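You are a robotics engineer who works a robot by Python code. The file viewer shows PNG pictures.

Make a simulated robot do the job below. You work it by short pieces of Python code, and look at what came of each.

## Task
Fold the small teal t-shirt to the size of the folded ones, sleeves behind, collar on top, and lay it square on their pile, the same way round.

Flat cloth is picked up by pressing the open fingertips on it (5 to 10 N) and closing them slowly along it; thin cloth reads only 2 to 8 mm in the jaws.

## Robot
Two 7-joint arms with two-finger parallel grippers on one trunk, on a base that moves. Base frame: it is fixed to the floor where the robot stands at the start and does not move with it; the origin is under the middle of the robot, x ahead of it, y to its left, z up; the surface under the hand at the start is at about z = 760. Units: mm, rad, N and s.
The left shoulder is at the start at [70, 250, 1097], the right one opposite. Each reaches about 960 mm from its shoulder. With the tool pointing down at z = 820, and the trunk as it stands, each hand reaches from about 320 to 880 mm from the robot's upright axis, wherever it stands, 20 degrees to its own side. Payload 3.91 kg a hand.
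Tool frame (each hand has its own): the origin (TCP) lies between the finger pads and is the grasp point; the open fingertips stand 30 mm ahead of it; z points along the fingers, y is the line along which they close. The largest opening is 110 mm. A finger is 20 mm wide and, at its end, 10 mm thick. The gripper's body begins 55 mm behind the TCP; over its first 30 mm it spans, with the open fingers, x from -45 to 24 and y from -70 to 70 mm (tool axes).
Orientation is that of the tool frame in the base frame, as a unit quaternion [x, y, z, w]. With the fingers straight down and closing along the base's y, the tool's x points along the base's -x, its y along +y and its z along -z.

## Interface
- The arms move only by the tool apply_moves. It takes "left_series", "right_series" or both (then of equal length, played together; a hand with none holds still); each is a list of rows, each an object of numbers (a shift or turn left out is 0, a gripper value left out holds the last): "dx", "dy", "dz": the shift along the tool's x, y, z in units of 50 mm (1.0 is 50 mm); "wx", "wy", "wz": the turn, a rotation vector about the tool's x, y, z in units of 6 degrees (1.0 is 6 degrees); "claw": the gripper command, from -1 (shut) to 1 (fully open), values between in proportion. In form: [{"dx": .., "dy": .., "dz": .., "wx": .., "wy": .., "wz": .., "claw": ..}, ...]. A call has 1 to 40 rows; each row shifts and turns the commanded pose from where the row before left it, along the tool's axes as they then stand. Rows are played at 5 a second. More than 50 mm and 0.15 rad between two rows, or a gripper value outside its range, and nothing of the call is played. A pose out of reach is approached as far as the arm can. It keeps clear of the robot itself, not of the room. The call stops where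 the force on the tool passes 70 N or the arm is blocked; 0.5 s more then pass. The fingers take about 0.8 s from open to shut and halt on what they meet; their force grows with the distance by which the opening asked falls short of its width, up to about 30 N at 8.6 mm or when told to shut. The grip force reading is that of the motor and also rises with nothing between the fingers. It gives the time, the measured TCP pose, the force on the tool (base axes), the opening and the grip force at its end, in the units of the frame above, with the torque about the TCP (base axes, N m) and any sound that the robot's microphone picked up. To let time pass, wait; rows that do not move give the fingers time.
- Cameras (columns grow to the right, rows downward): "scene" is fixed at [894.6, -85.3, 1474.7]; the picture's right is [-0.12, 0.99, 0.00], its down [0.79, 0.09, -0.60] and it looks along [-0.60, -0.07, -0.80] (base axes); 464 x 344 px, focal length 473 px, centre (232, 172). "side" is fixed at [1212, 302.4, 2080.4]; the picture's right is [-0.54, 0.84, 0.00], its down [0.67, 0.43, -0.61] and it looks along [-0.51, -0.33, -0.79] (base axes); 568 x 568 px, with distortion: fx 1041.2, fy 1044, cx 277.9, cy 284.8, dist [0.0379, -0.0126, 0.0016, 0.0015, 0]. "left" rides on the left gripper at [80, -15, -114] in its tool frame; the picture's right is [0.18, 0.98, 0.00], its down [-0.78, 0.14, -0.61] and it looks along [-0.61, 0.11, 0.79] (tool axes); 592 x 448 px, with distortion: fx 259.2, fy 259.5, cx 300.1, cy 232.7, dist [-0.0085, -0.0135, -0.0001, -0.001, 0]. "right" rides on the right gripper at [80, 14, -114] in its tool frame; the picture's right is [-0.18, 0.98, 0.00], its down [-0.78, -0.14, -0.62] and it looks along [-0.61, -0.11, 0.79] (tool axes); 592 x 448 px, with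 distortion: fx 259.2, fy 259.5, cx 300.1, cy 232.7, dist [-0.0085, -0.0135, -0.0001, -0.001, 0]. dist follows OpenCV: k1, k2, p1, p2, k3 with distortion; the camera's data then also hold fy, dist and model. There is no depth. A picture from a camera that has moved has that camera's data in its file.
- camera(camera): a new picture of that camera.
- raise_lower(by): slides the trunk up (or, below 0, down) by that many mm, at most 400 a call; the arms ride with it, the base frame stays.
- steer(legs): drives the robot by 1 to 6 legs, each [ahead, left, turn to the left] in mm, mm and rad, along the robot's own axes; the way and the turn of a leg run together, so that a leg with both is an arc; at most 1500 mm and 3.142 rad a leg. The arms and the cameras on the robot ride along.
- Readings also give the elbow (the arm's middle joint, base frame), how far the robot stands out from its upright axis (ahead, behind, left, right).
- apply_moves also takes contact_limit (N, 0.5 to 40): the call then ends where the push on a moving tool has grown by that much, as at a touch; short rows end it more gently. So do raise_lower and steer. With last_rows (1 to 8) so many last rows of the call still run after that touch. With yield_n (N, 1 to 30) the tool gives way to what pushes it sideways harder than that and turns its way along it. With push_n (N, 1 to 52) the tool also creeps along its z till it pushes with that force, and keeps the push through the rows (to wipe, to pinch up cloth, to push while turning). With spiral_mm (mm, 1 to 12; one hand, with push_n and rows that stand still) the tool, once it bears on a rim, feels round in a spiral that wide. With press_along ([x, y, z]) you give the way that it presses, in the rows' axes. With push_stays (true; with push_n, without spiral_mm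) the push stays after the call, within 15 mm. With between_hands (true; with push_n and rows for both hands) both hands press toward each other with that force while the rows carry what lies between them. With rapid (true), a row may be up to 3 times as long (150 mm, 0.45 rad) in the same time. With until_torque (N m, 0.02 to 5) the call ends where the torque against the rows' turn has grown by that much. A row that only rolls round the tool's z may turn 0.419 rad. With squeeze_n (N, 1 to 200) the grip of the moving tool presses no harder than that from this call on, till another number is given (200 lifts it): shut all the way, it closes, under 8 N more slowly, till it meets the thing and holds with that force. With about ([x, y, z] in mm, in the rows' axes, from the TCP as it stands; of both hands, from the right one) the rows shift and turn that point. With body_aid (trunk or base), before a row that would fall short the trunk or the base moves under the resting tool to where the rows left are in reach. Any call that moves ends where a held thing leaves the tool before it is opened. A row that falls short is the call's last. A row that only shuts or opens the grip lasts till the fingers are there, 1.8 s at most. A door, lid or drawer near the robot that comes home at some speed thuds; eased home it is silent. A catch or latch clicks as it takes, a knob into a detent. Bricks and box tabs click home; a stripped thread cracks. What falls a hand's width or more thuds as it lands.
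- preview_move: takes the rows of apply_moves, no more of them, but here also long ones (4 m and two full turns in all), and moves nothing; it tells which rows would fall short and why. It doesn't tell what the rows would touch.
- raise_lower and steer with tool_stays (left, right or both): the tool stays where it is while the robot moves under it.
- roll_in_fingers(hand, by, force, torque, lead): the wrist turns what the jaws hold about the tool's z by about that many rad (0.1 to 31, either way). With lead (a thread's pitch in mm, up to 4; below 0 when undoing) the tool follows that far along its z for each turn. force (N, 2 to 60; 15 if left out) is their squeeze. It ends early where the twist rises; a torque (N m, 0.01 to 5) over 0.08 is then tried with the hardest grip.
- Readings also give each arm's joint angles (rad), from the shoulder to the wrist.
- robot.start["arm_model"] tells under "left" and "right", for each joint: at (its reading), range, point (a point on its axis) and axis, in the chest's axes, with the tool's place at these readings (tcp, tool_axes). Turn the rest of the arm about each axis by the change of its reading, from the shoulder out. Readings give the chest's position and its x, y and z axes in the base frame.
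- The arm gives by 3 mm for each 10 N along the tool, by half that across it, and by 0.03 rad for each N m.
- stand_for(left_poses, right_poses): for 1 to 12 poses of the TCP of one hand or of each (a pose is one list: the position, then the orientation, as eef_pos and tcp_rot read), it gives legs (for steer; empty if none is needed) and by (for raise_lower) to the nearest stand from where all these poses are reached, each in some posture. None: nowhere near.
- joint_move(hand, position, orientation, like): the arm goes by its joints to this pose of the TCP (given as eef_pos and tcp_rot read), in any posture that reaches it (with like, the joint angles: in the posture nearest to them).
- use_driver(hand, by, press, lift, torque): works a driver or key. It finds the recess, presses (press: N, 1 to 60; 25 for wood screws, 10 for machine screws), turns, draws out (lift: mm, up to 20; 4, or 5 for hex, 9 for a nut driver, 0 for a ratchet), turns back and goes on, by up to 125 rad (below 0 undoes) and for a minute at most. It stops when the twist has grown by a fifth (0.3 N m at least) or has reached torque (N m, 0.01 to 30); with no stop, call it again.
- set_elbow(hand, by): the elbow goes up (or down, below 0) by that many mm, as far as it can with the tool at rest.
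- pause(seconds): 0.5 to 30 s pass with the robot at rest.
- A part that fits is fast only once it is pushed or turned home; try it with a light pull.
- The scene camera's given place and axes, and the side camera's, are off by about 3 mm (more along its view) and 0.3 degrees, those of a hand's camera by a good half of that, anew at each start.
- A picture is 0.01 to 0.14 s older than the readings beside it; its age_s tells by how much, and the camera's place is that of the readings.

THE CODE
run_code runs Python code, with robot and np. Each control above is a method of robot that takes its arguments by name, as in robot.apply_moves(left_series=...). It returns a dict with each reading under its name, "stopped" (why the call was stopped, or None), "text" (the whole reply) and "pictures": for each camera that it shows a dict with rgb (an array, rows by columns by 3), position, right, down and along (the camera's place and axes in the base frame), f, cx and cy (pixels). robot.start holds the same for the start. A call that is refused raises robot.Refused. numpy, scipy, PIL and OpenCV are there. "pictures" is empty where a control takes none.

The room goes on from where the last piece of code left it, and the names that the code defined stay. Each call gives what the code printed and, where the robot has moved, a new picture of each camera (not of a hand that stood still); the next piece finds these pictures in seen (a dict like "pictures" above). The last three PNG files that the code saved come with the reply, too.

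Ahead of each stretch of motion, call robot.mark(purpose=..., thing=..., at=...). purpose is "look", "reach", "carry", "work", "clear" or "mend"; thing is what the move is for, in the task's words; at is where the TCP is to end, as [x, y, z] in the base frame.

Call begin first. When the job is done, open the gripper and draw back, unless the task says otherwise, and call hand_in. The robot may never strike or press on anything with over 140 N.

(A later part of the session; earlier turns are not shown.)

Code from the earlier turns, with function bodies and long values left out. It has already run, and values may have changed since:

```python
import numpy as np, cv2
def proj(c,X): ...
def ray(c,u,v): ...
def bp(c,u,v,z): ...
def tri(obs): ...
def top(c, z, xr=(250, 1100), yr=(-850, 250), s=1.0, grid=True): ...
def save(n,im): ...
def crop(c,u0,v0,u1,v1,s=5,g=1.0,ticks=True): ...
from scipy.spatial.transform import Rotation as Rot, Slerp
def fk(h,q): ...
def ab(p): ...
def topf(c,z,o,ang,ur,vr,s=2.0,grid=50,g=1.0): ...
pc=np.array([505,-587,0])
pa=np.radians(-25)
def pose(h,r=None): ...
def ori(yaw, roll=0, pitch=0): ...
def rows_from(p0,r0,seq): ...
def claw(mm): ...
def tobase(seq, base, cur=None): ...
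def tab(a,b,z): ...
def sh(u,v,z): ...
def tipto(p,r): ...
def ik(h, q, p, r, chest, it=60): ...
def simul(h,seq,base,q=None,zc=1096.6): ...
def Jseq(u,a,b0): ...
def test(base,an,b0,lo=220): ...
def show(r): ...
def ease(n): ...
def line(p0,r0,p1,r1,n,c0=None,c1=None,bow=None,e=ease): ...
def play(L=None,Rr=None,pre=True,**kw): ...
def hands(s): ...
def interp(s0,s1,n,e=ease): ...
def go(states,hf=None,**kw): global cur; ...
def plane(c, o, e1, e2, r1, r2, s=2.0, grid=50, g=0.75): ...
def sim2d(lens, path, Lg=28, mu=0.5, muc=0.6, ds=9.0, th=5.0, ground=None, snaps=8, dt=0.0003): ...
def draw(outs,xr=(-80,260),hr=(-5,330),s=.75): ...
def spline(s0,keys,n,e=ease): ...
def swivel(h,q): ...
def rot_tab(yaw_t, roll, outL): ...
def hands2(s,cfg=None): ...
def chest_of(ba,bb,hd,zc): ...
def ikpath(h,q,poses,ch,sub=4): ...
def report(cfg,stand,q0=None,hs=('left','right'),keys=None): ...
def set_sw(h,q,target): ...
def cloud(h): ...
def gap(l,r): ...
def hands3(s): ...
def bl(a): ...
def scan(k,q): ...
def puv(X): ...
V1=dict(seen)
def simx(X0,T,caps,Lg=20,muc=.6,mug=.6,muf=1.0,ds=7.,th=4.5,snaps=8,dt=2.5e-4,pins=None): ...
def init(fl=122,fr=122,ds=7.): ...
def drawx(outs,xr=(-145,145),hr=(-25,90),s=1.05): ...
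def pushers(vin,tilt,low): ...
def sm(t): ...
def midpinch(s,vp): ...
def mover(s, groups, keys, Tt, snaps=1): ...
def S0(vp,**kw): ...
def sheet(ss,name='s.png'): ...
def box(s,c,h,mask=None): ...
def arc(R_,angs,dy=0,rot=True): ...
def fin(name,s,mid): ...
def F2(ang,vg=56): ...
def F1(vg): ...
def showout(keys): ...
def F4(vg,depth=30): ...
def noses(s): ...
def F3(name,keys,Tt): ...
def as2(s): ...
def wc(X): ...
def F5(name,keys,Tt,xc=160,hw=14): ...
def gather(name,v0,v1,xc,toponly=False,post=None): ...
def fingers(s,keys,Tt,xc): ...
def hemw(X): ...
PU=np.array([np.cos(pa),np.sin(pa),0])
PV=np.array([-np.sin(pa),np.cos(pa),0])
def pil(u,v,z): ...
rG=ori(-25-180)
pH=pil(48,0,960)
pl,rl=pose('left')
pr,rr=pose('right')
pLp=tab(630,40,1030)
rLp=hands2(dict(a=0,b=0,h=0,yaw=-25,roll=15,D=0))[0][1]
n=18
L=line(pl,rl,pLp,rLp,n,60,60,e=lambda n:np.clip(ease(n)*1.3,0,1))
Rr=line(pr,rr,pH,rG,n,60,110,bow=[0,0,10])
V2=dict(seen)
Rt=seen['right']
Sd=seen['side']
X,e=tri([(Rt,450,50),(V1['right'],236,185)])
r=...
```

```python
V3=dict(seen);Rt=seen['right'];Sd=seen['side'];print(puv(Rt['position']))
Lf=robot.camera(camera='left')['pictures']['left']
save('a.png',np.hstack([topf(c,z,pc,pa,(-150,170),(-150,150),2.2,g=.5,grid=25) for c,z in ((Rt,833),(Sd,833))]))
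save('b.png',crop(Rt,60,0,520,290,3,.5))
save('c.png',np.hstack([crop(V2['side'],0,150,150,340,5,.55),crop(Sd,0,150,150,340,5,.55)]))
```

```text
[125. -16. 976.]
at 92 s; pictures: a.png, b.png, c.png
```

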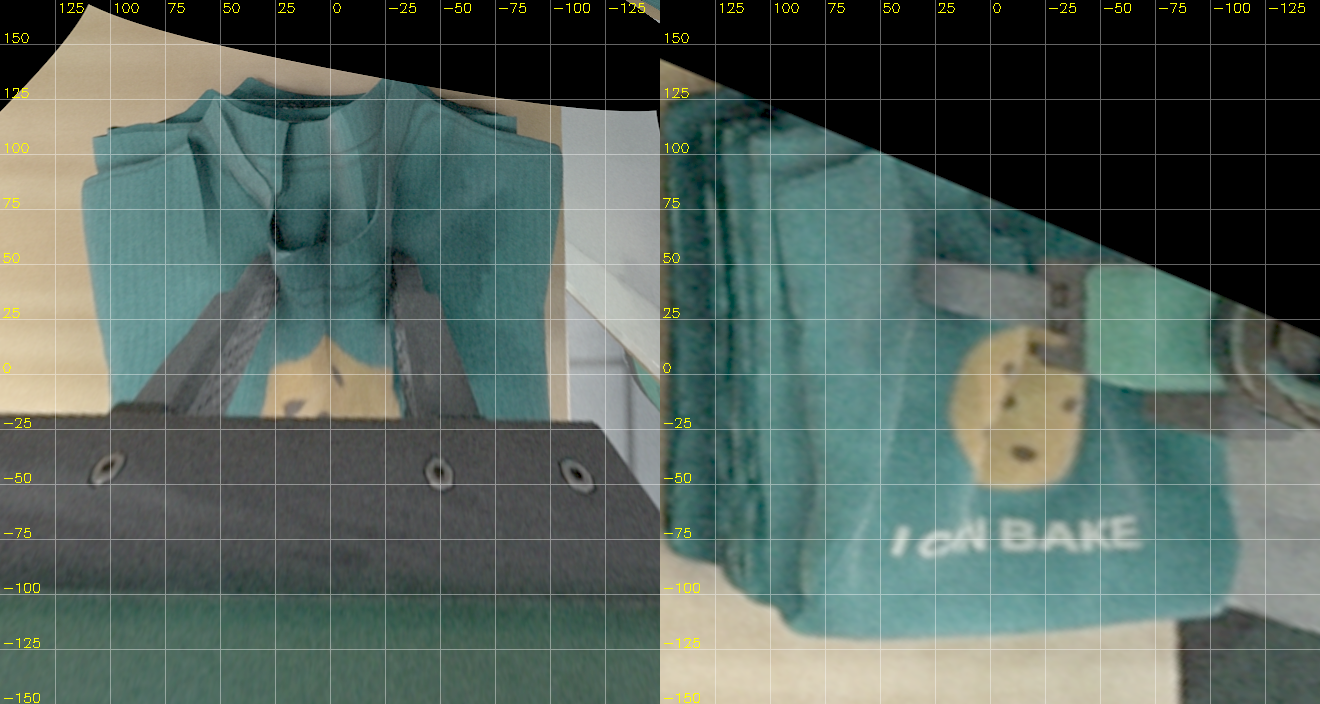

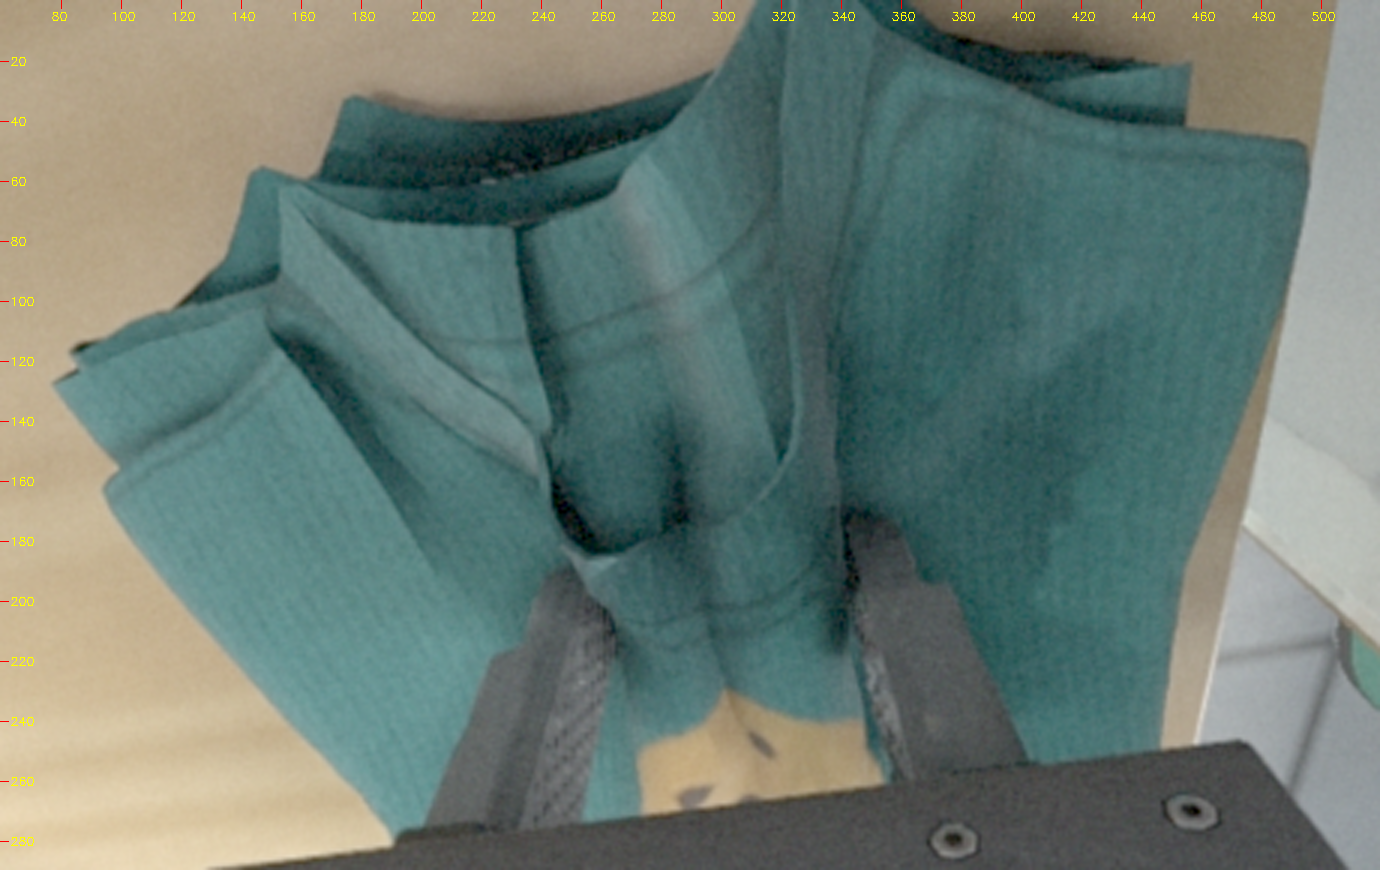

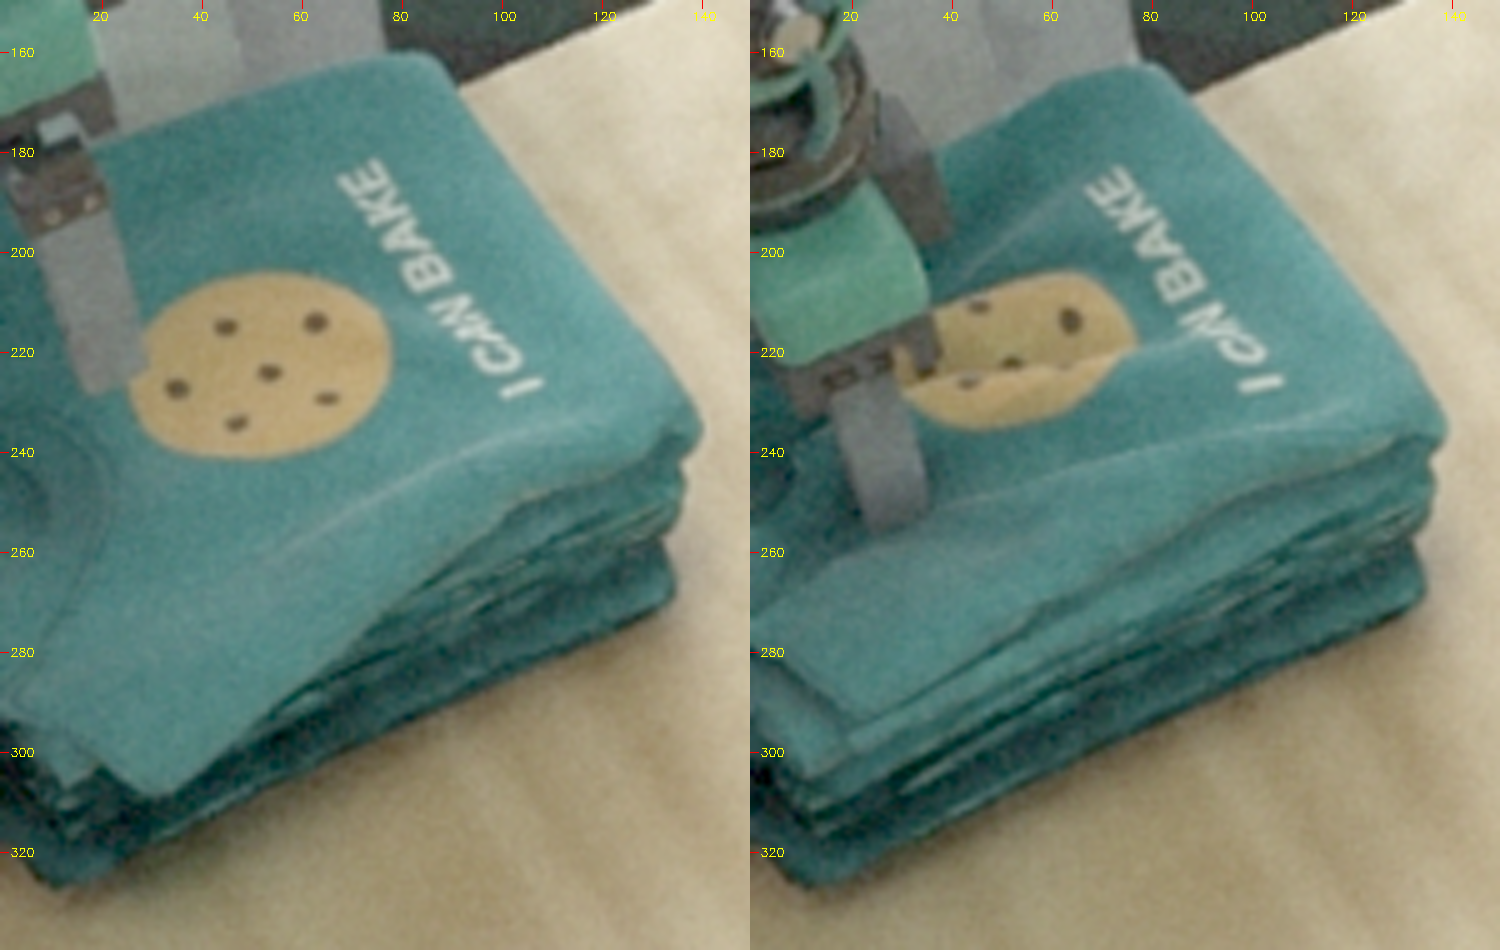

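```python
p,q=pose('right')
seq=line(p,q,pil(44,0,905),rG,4,50,54)+line(pil(44,0,905),rG,pil(48,0,965),rG,4,54,110)
r=play(None,seq)
```

```text
t 94.0 stopped None base [121.1, 10.4, -0.674] chest [129.4, 7.7, 1316.9]
left [ 593.6 -214.6 1029.5] [ 630.   40. 1030.] z [ 0.077 -0.412 -0.908] F [0.9, -0.7, 1.2] open 60.5 grip 0.0 elbow [ 594.  471. 1272.]
right [ 548.  -606.   962.2] [ 744. -337.  962.] z [ 0.002 -0.    -1.   ] F [-0.3, -0.3, -0.3] open 110.0 grip 0.1 elbow [ 379. -404. 1100.]
at 94 s; pictures: scene, right, side
```

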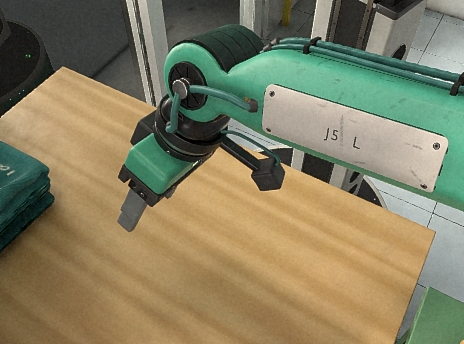

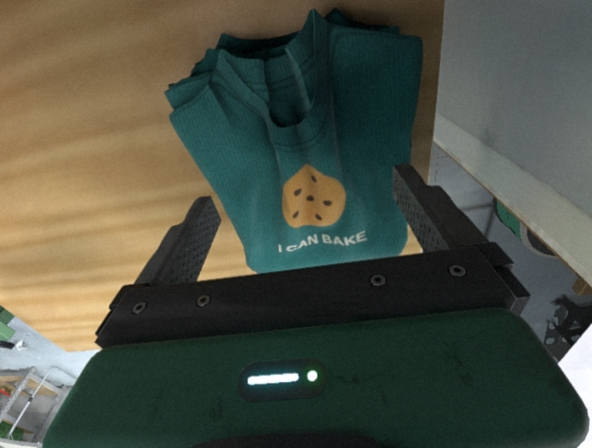

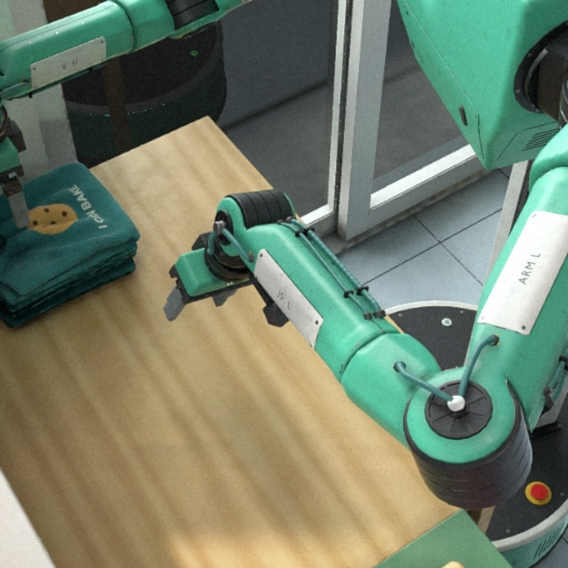

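```python
V4=dict(seen);Rt=seen['right'];Sd=seen['side']
V4['left']=robot.camera(camera='left')['pictures']['left'];Lf=V4['left']
save('a.png',np.hstack([topf(c,z,pc,pa,(-150,170),(-150,150),2.2,g=.5,grid=25) for c,z in ((Rt,835),(Sd,835))]))
save('b.png',crop(Rt,140,0,470,290,3,.5))
save('c.png',np.hstack([crop(Sd,0,150,150,340,5,.55),cv2.resize(crop(Lf,240,175,365,275,7,.5),(1187,950))[:,:1100]]))
```

```text
at 94 s; pictures: a.png, b.png, c.png
```

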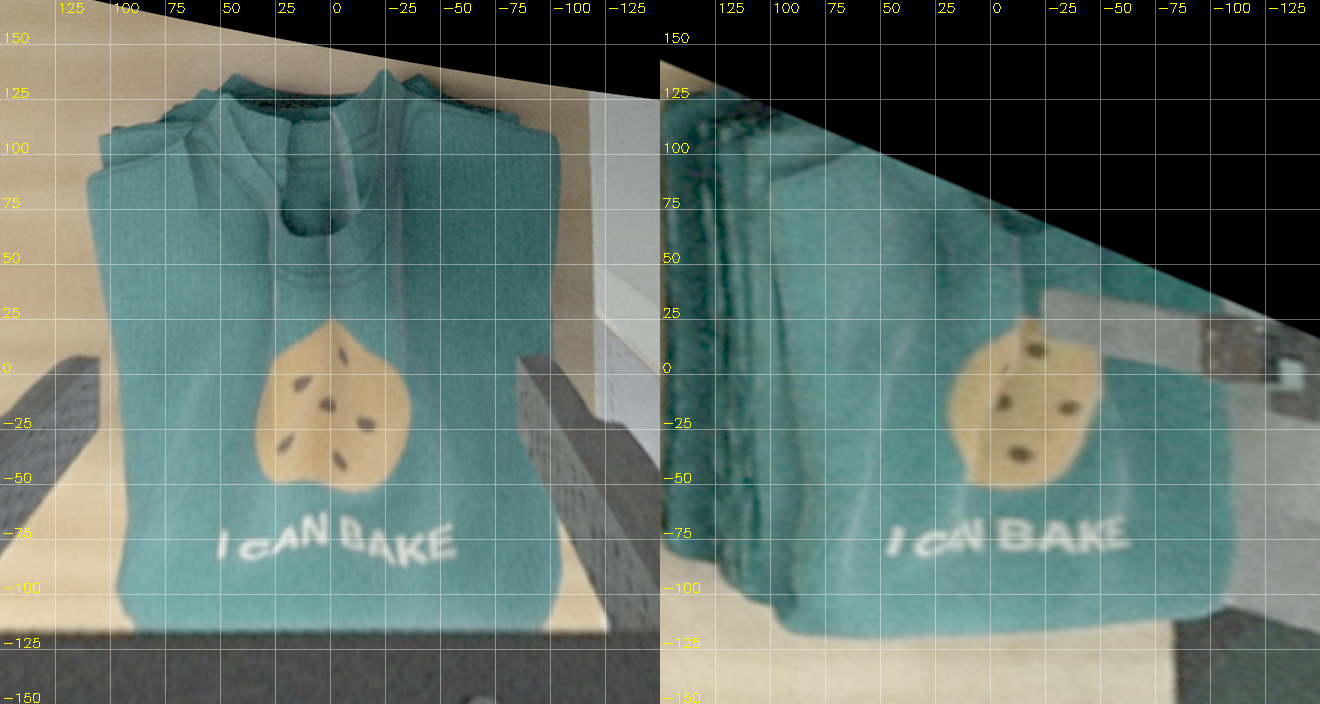

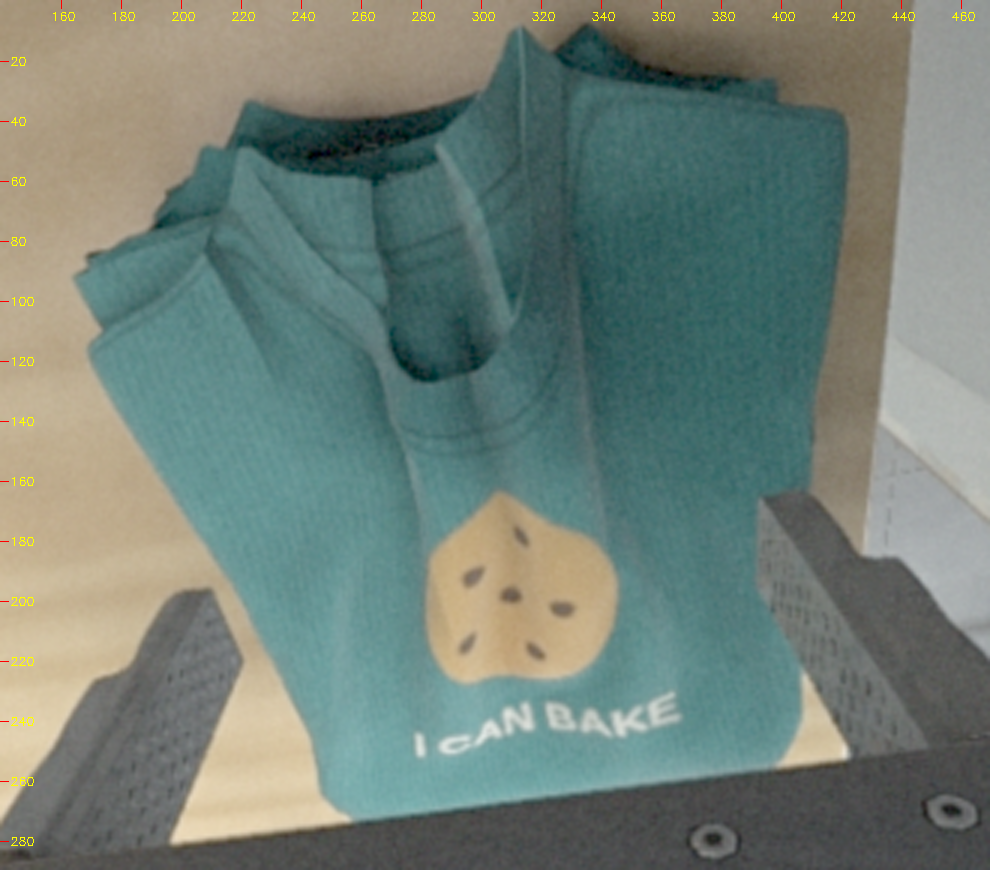

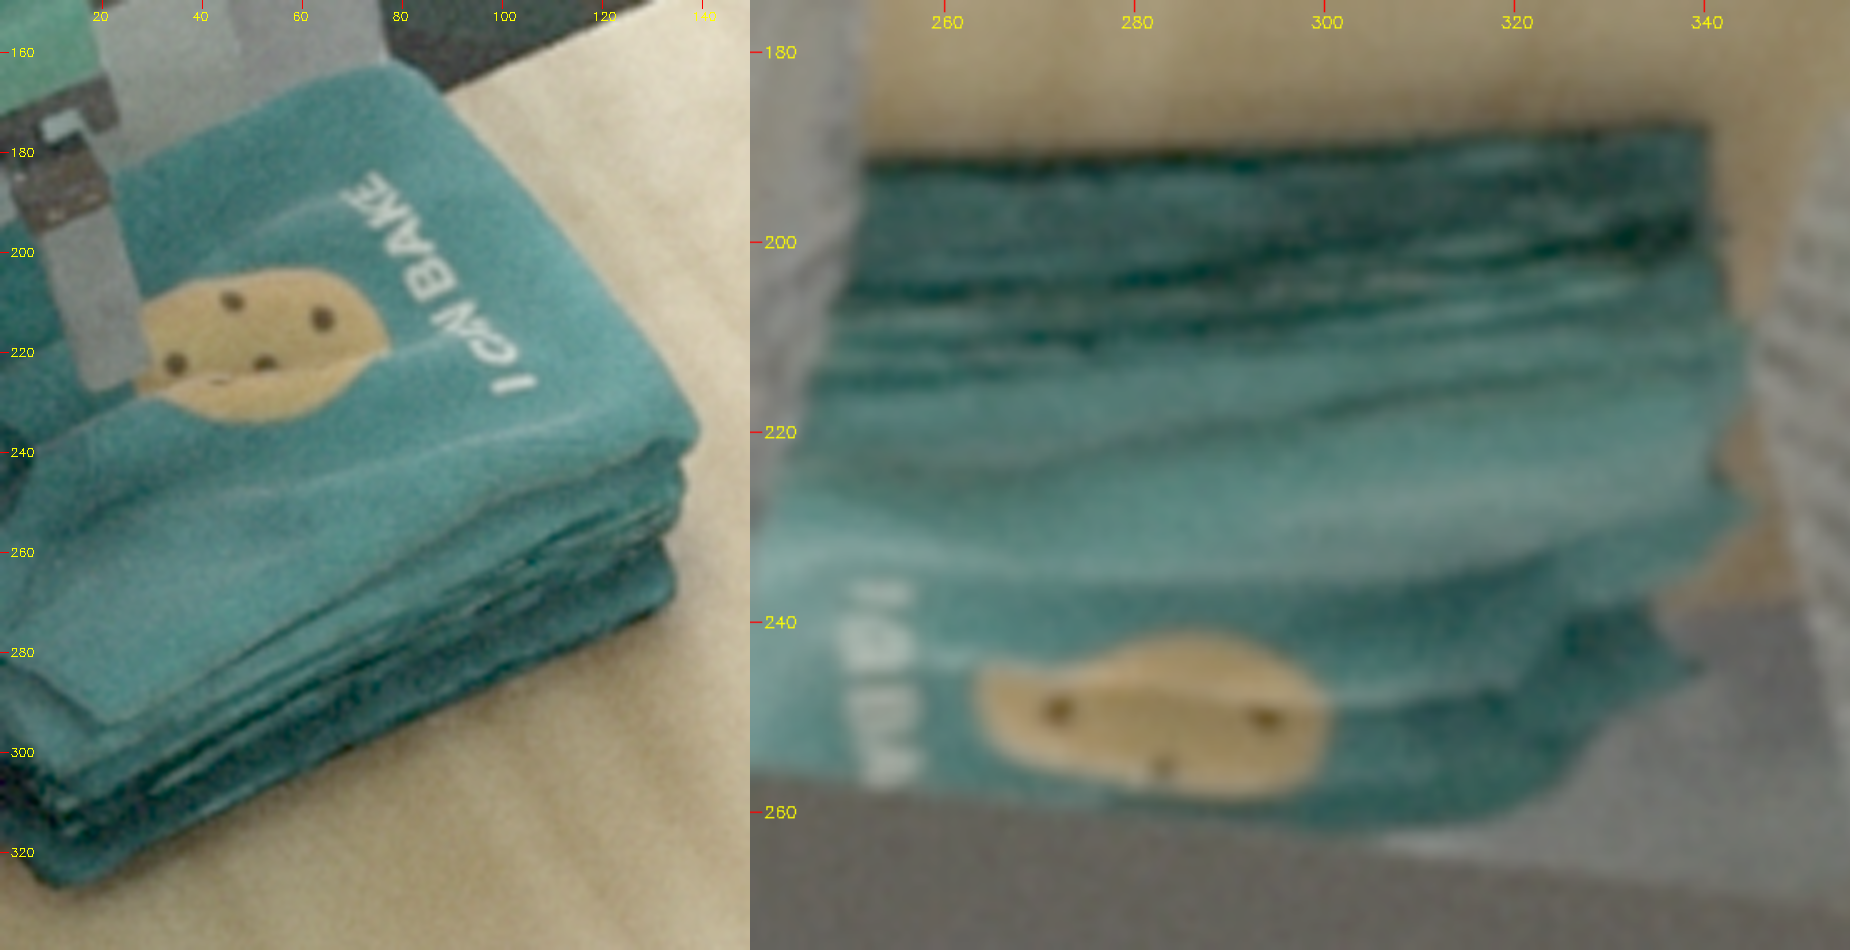

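```python
robot.mark(purpose='mend',thing='small teal t-shirt, tuck the left shoulder under and flatten the collar',at=[float(x) for x in pil(58,79,862)])
p,q=pose('right')
seq=line(p,q,pil(58,79,868),rG,7,110,66,bow=PV*15+[0,0,18])
r=play(None,seq)
r=show(robot.apply_moves(right_series=[{'dz':0.0}]*6,push_n=6))
```

```text
t 95.7 stopped None base [121.1, 10.4, -0.674] chest [130.1, 7.9, 1315.8]
left [ 593.8 -214.4 1029.7] [ 630.   40. 1030.] z [ 0.077 -0.412 -0.908] F [1.2, -1.0, 1.1] open 60.5 grip 0.1 elbow [ 594.  471. 1272.]
right [ 591.7 -540.   867.6] [ 758. -259.  868.] z [-0.002  0.002 -1.   ] F [-0.3, -0.4, 0.2] open 66.0 grip 0.0 elbow [ 394. -345. 1071.]
t 97.0 stopped None base [121.1, 10.4, -0.674] chest [129.5, 8.7, 1315.8]
left [ 593.6 -214.1 1030. ] [ 630.   40. 1030.] z [ 0.076 -0.413 -0.908] F [1.0, -0.9, 0.8] open 60.5 grip 0.0 elbow [ 594.  471. 1272.]
right [ 591.2 -539.9  862.3] [ 757. -259.  862.] z [-0.    -0.002 -1.   ] F [0.0, 0.4, 5.1] open 66.0 grip 0.0 elbow [ 393. -344. 1069.]
at 97 s; pictures: scene, right, side
```

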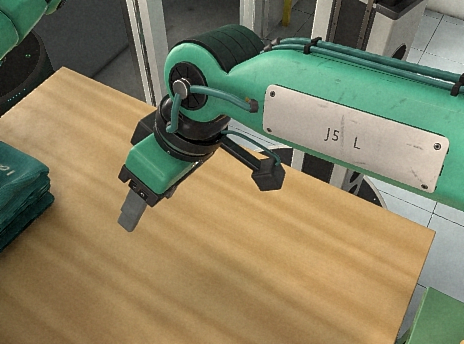

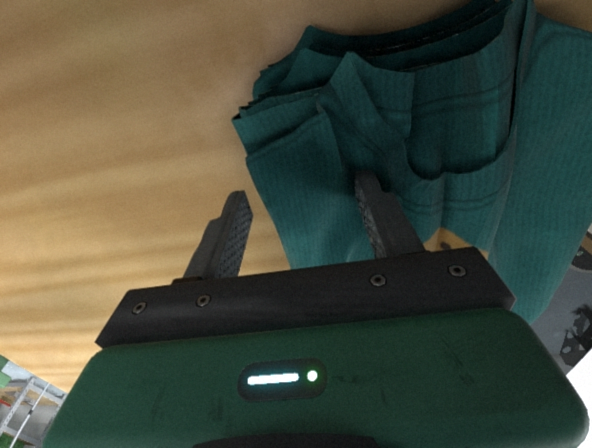

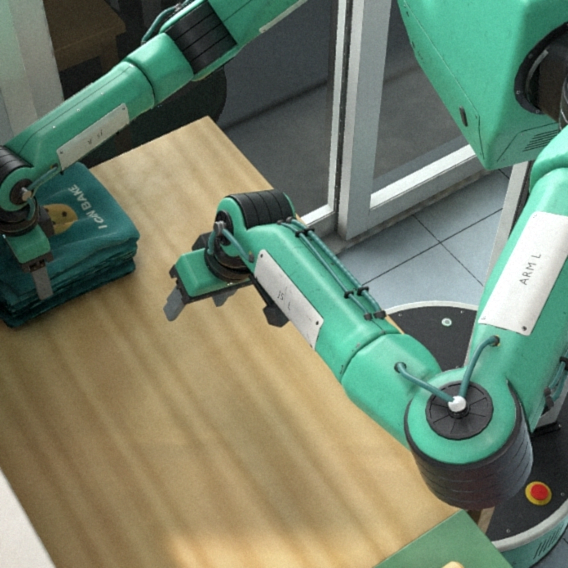

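```python
V5=dict(seen);Rt=seen['right']
save('a.png',np.hstack([topf(Rt,z,pc,pa,(-30,150),(-110,130),3,g=.5,grid=25) for z in (835,850)]))
for nm,o in [('corner L',[(Rt,245.5,157),(V4['right'],169,116)]),('hem corner L',[(Rt,232,118),(V4['right'],164.5,91)]),('collar tip L',[(Rt,351,51),(V4['right'],221,49)]),('neck front',[(Rt,428,179),(V4['right'],281,126)]),('pile tip',[(Rt,308,25),(V4['right'],223,33.5)])]:
    X,e=tri(o);print(nm,puv(X),e)
```

```text
corner L [ 93. 101. 850.] [array([-1.,  2.]), array([ 0.5, -1.2])]
hem corner L [108. 107. 830.] [array([-0.1,  0.1]), array([ 0. , -0.1])]
collar tip L [128.  45. 845.] [array([-0.1,  1. ]), array([-0.1, -0.5])]
neck front [ 70.  12. 859.] [array([ 0., -0.]), array([-0.,  0.])]
pile tip [140.  59. 766.] [array([0. , 1.4]), array([-0.2, -0.9])]
at 97 s; pictures: a.png
```

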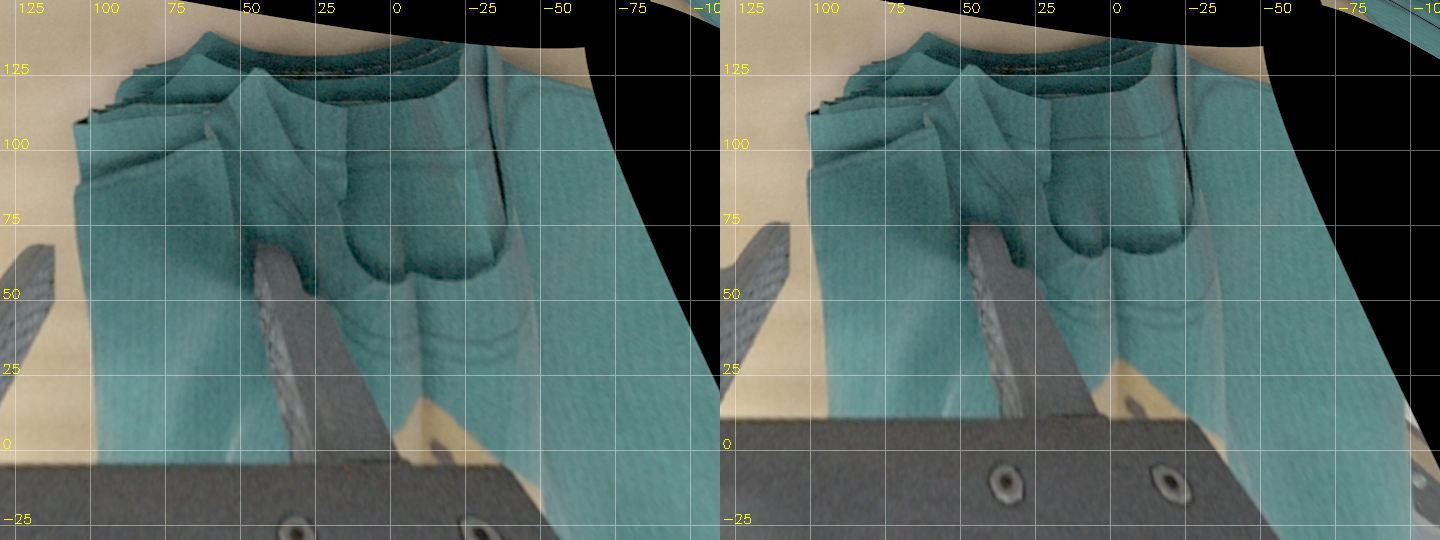

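```python
cl=[{'claw':float(claw(w))} for w in np.linspace(66,14,9)[1:]]+[{'claw':float(claw(14))}]
r=show(robot.apply_moves(right_series=cl,push_n=6))
```

```text
t 100.6 stopped None base [121.1, 10.4, -0.674] chest [129.2, 8.5, 1315.7]
left [ 593.5 -214.4 1030. ] [ 630.   40. 1030.] z [ 0.077 -0.412 -0.908] F [1.1, -1.0, 1.2] open 60.5 grip 0.0 elbow [ 594.  471. 1272.]
right [ 591.5 -540.4  862.3] [ 758. -260.  862.] z [ 0.002 -0.002 -1.   ] F [-1.3, -1.4, 6.4] open 14.3 grip 2.8 elbow [ 393. -344. 1070.]
at 101 s; pictures: scene, right, side
```

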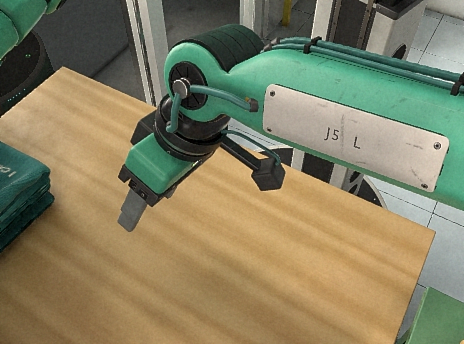

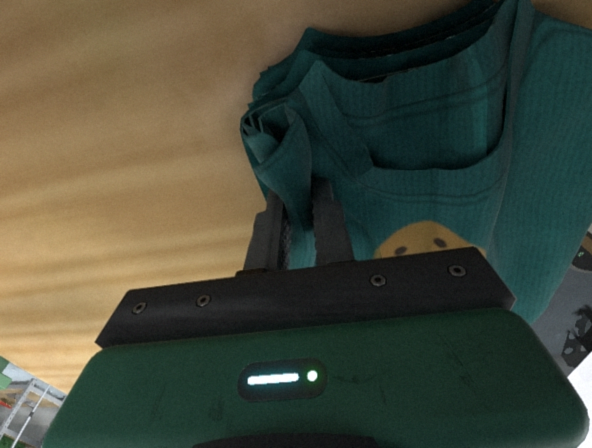

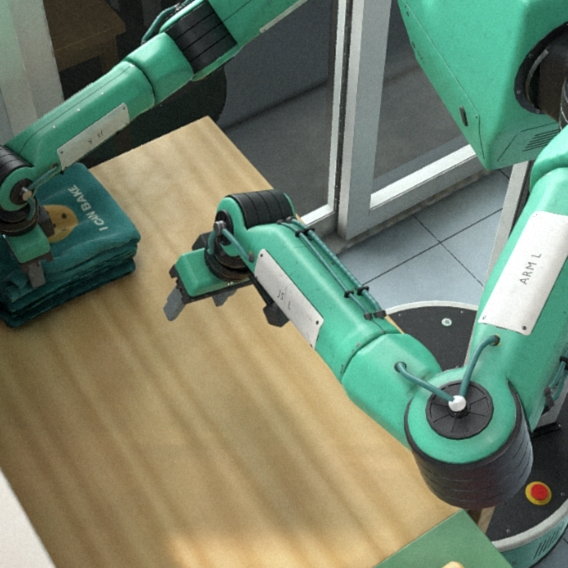

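```python
V6=dict(seen);Rt=seen['right'];Lf=robot.camera(camera='left')['pictures']['left']
save('a.png',topf(Rt,840,pc,pa,(-30,150),(-110,130),4,g=.5,grid=25))
save('b.png',crop(Rt,210,0,560,290,3,.45))
save('c.png',np.hstack([crop(seen['side'],0,150,150,340,5,.55),cv2.resize(crop(Lf,240,175,365,275,7,.5),(1187,950))[:,:1100]]))
```

```text
at 101 s; pictures: a.png, b.png, c.png
```

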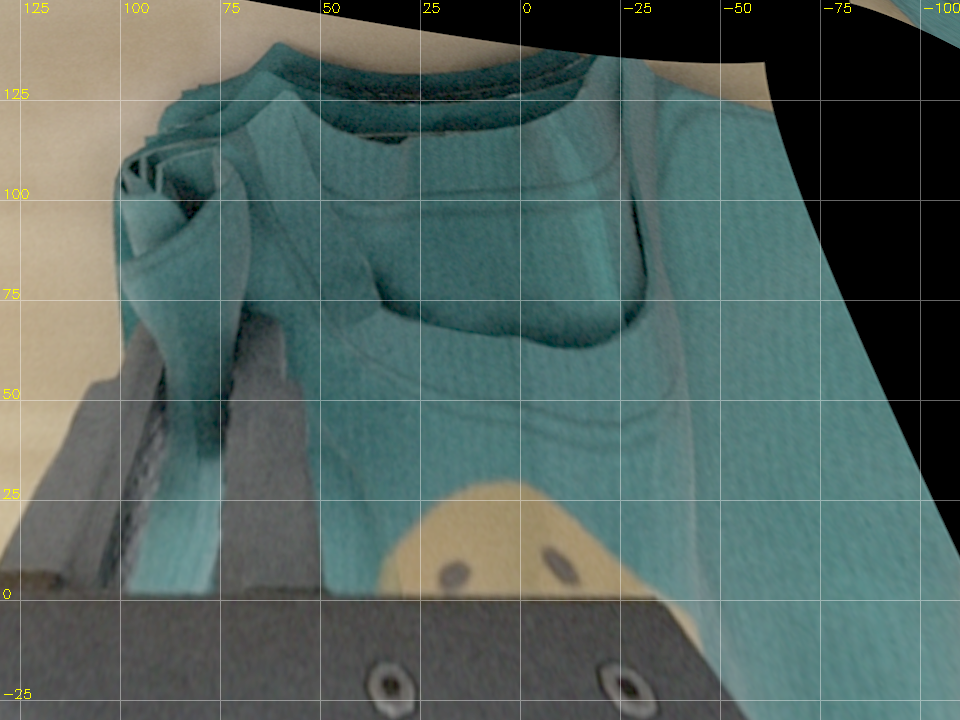

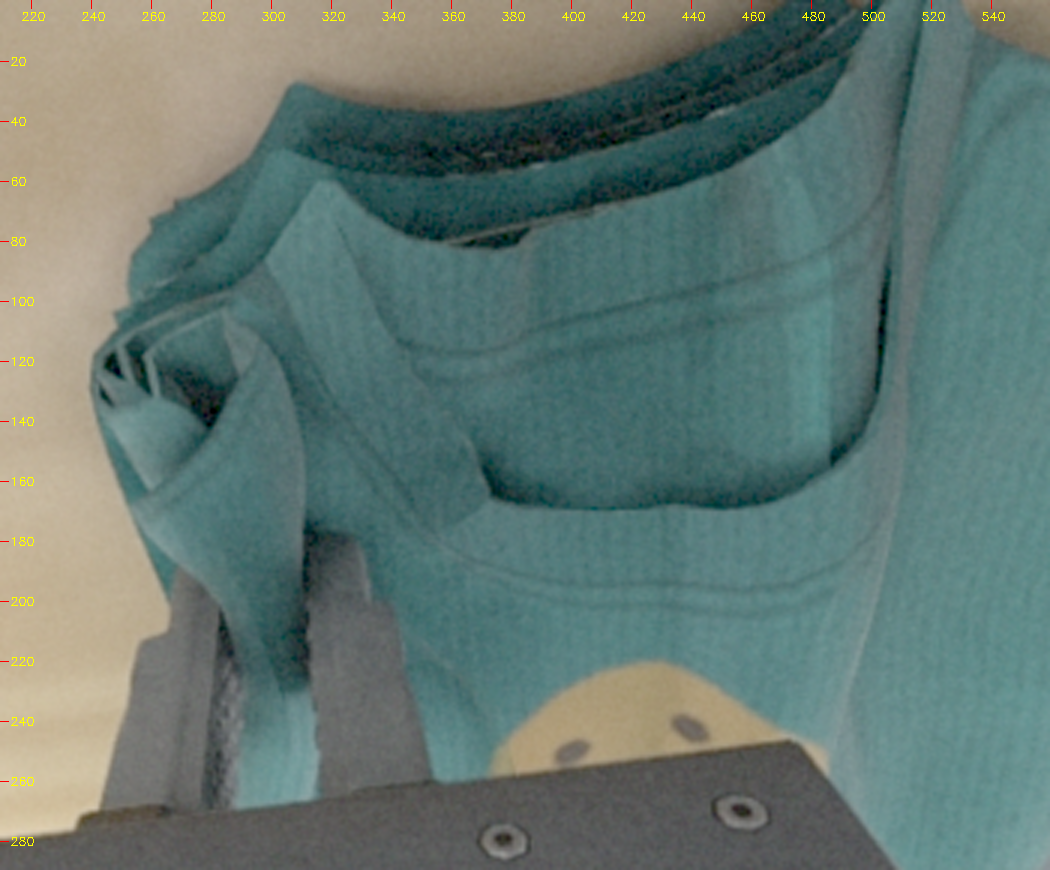

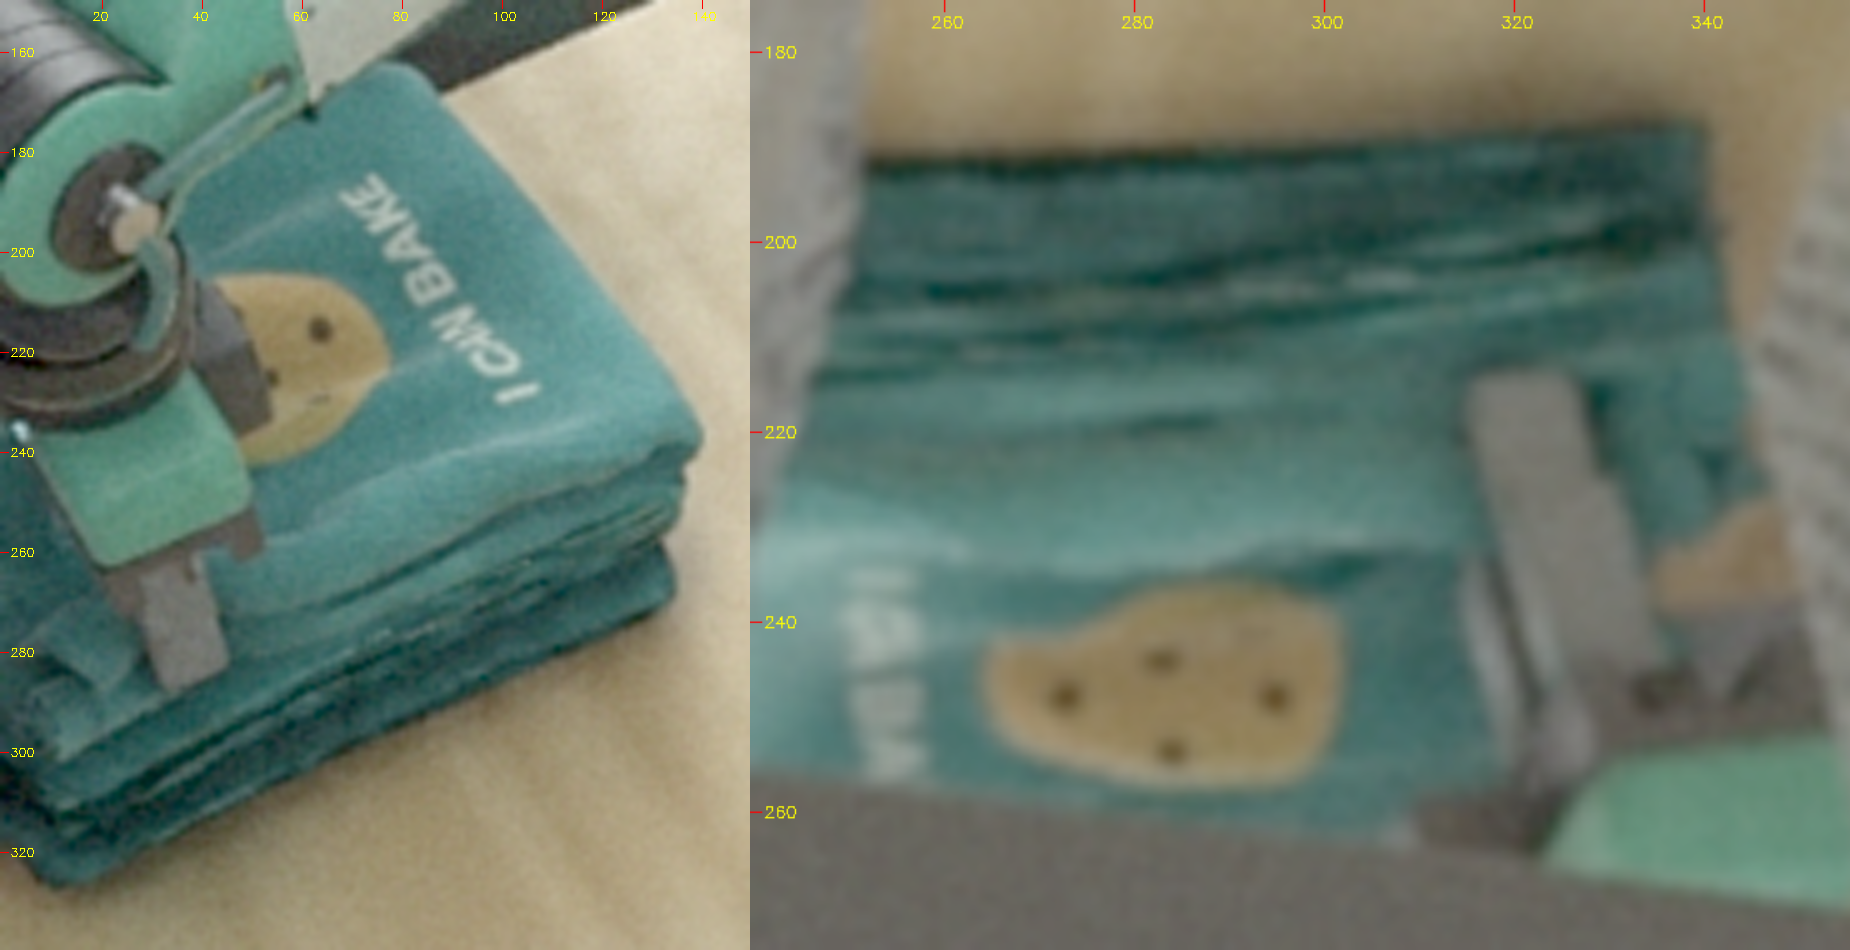

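```python
def tk(u,v,z,tilt,w,pitch=0):
    rr=Rot.from_rotvec(-PU*np.radians(tilt))*Rot.from_rotvec(-PV*np.radians(pitch))*rG
    return (tipto(pil(u,v,z),rr),rr,claw(w))
def tks(keys,n):
    k=np.array(keys,float);t=np.linspace(0,len(k)-1,n+1)[1:]
    return [tk(*[np.interp(x,np.arange(len(k)),k[:,j]) for j in range(k.shape[1])]) for x in t]
seq=tks([(58,79,834,0,14),(58,78,841,20,14),(58,78,846,42,14)],8)+[tk(58,78,848,42,22)]+tks([(58,78,848,42,22),(58,95,853,45,24),(58,112,860,45,26),(56,122,885,35,40),(52,90,925,12,66),(48,30,935,0,66)],15)
r=play(None,seq)
```

```text
t 101.5 stopped stopped in row 3 (right hand): the held thing left the tool; the commanded pose is now the measured one base [121.1, 10.4, -0.674] chest [130.3, 8.4, 1315.5]
left [ 594.3 -214.2 1029.9] [ 630.   41. 1030.] z [ 0.076 -0.413 -0.908] F [1.2, -1.0, 1.1] open 60.5 grip 0.0 elbow [ 594.  471. 1272.]
right [ 592.8 -534.1  864.4] [ 757. -253.  864.] z [-0.092 -0.198 -0.976] F [0.2, -0.3, 0.8] open 13.9 grip 1.4 elbow [ 408. -342. 1087.]
at 101 s; pictures: scene, right, side
```

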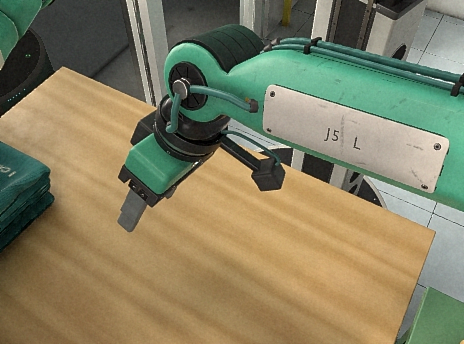

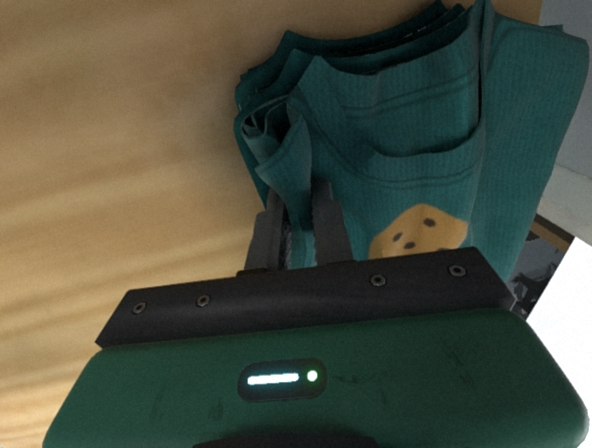

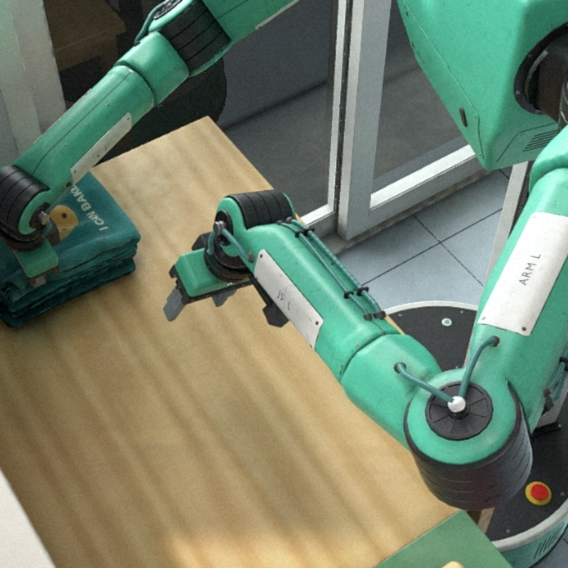

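```python
import inspect
pics={}
for c in ('right','scene','side'):
    r=robot.camera(camera=c)
    pics[c]=r['pictures'][c]
    from PIL import Image
    im=Image.fromarray(np.asarray(pics[c]['rgb']).astype(np.uint8))
    im=im.resize((im.width*2,im.height*2),Image.LANCZOS)
    im.save(f'/tmp/now_{c}.png')
print(r['text'])
```

```text
taken
at 101 s; pictures: now_right.png, now_scene.png, now_side.png
```

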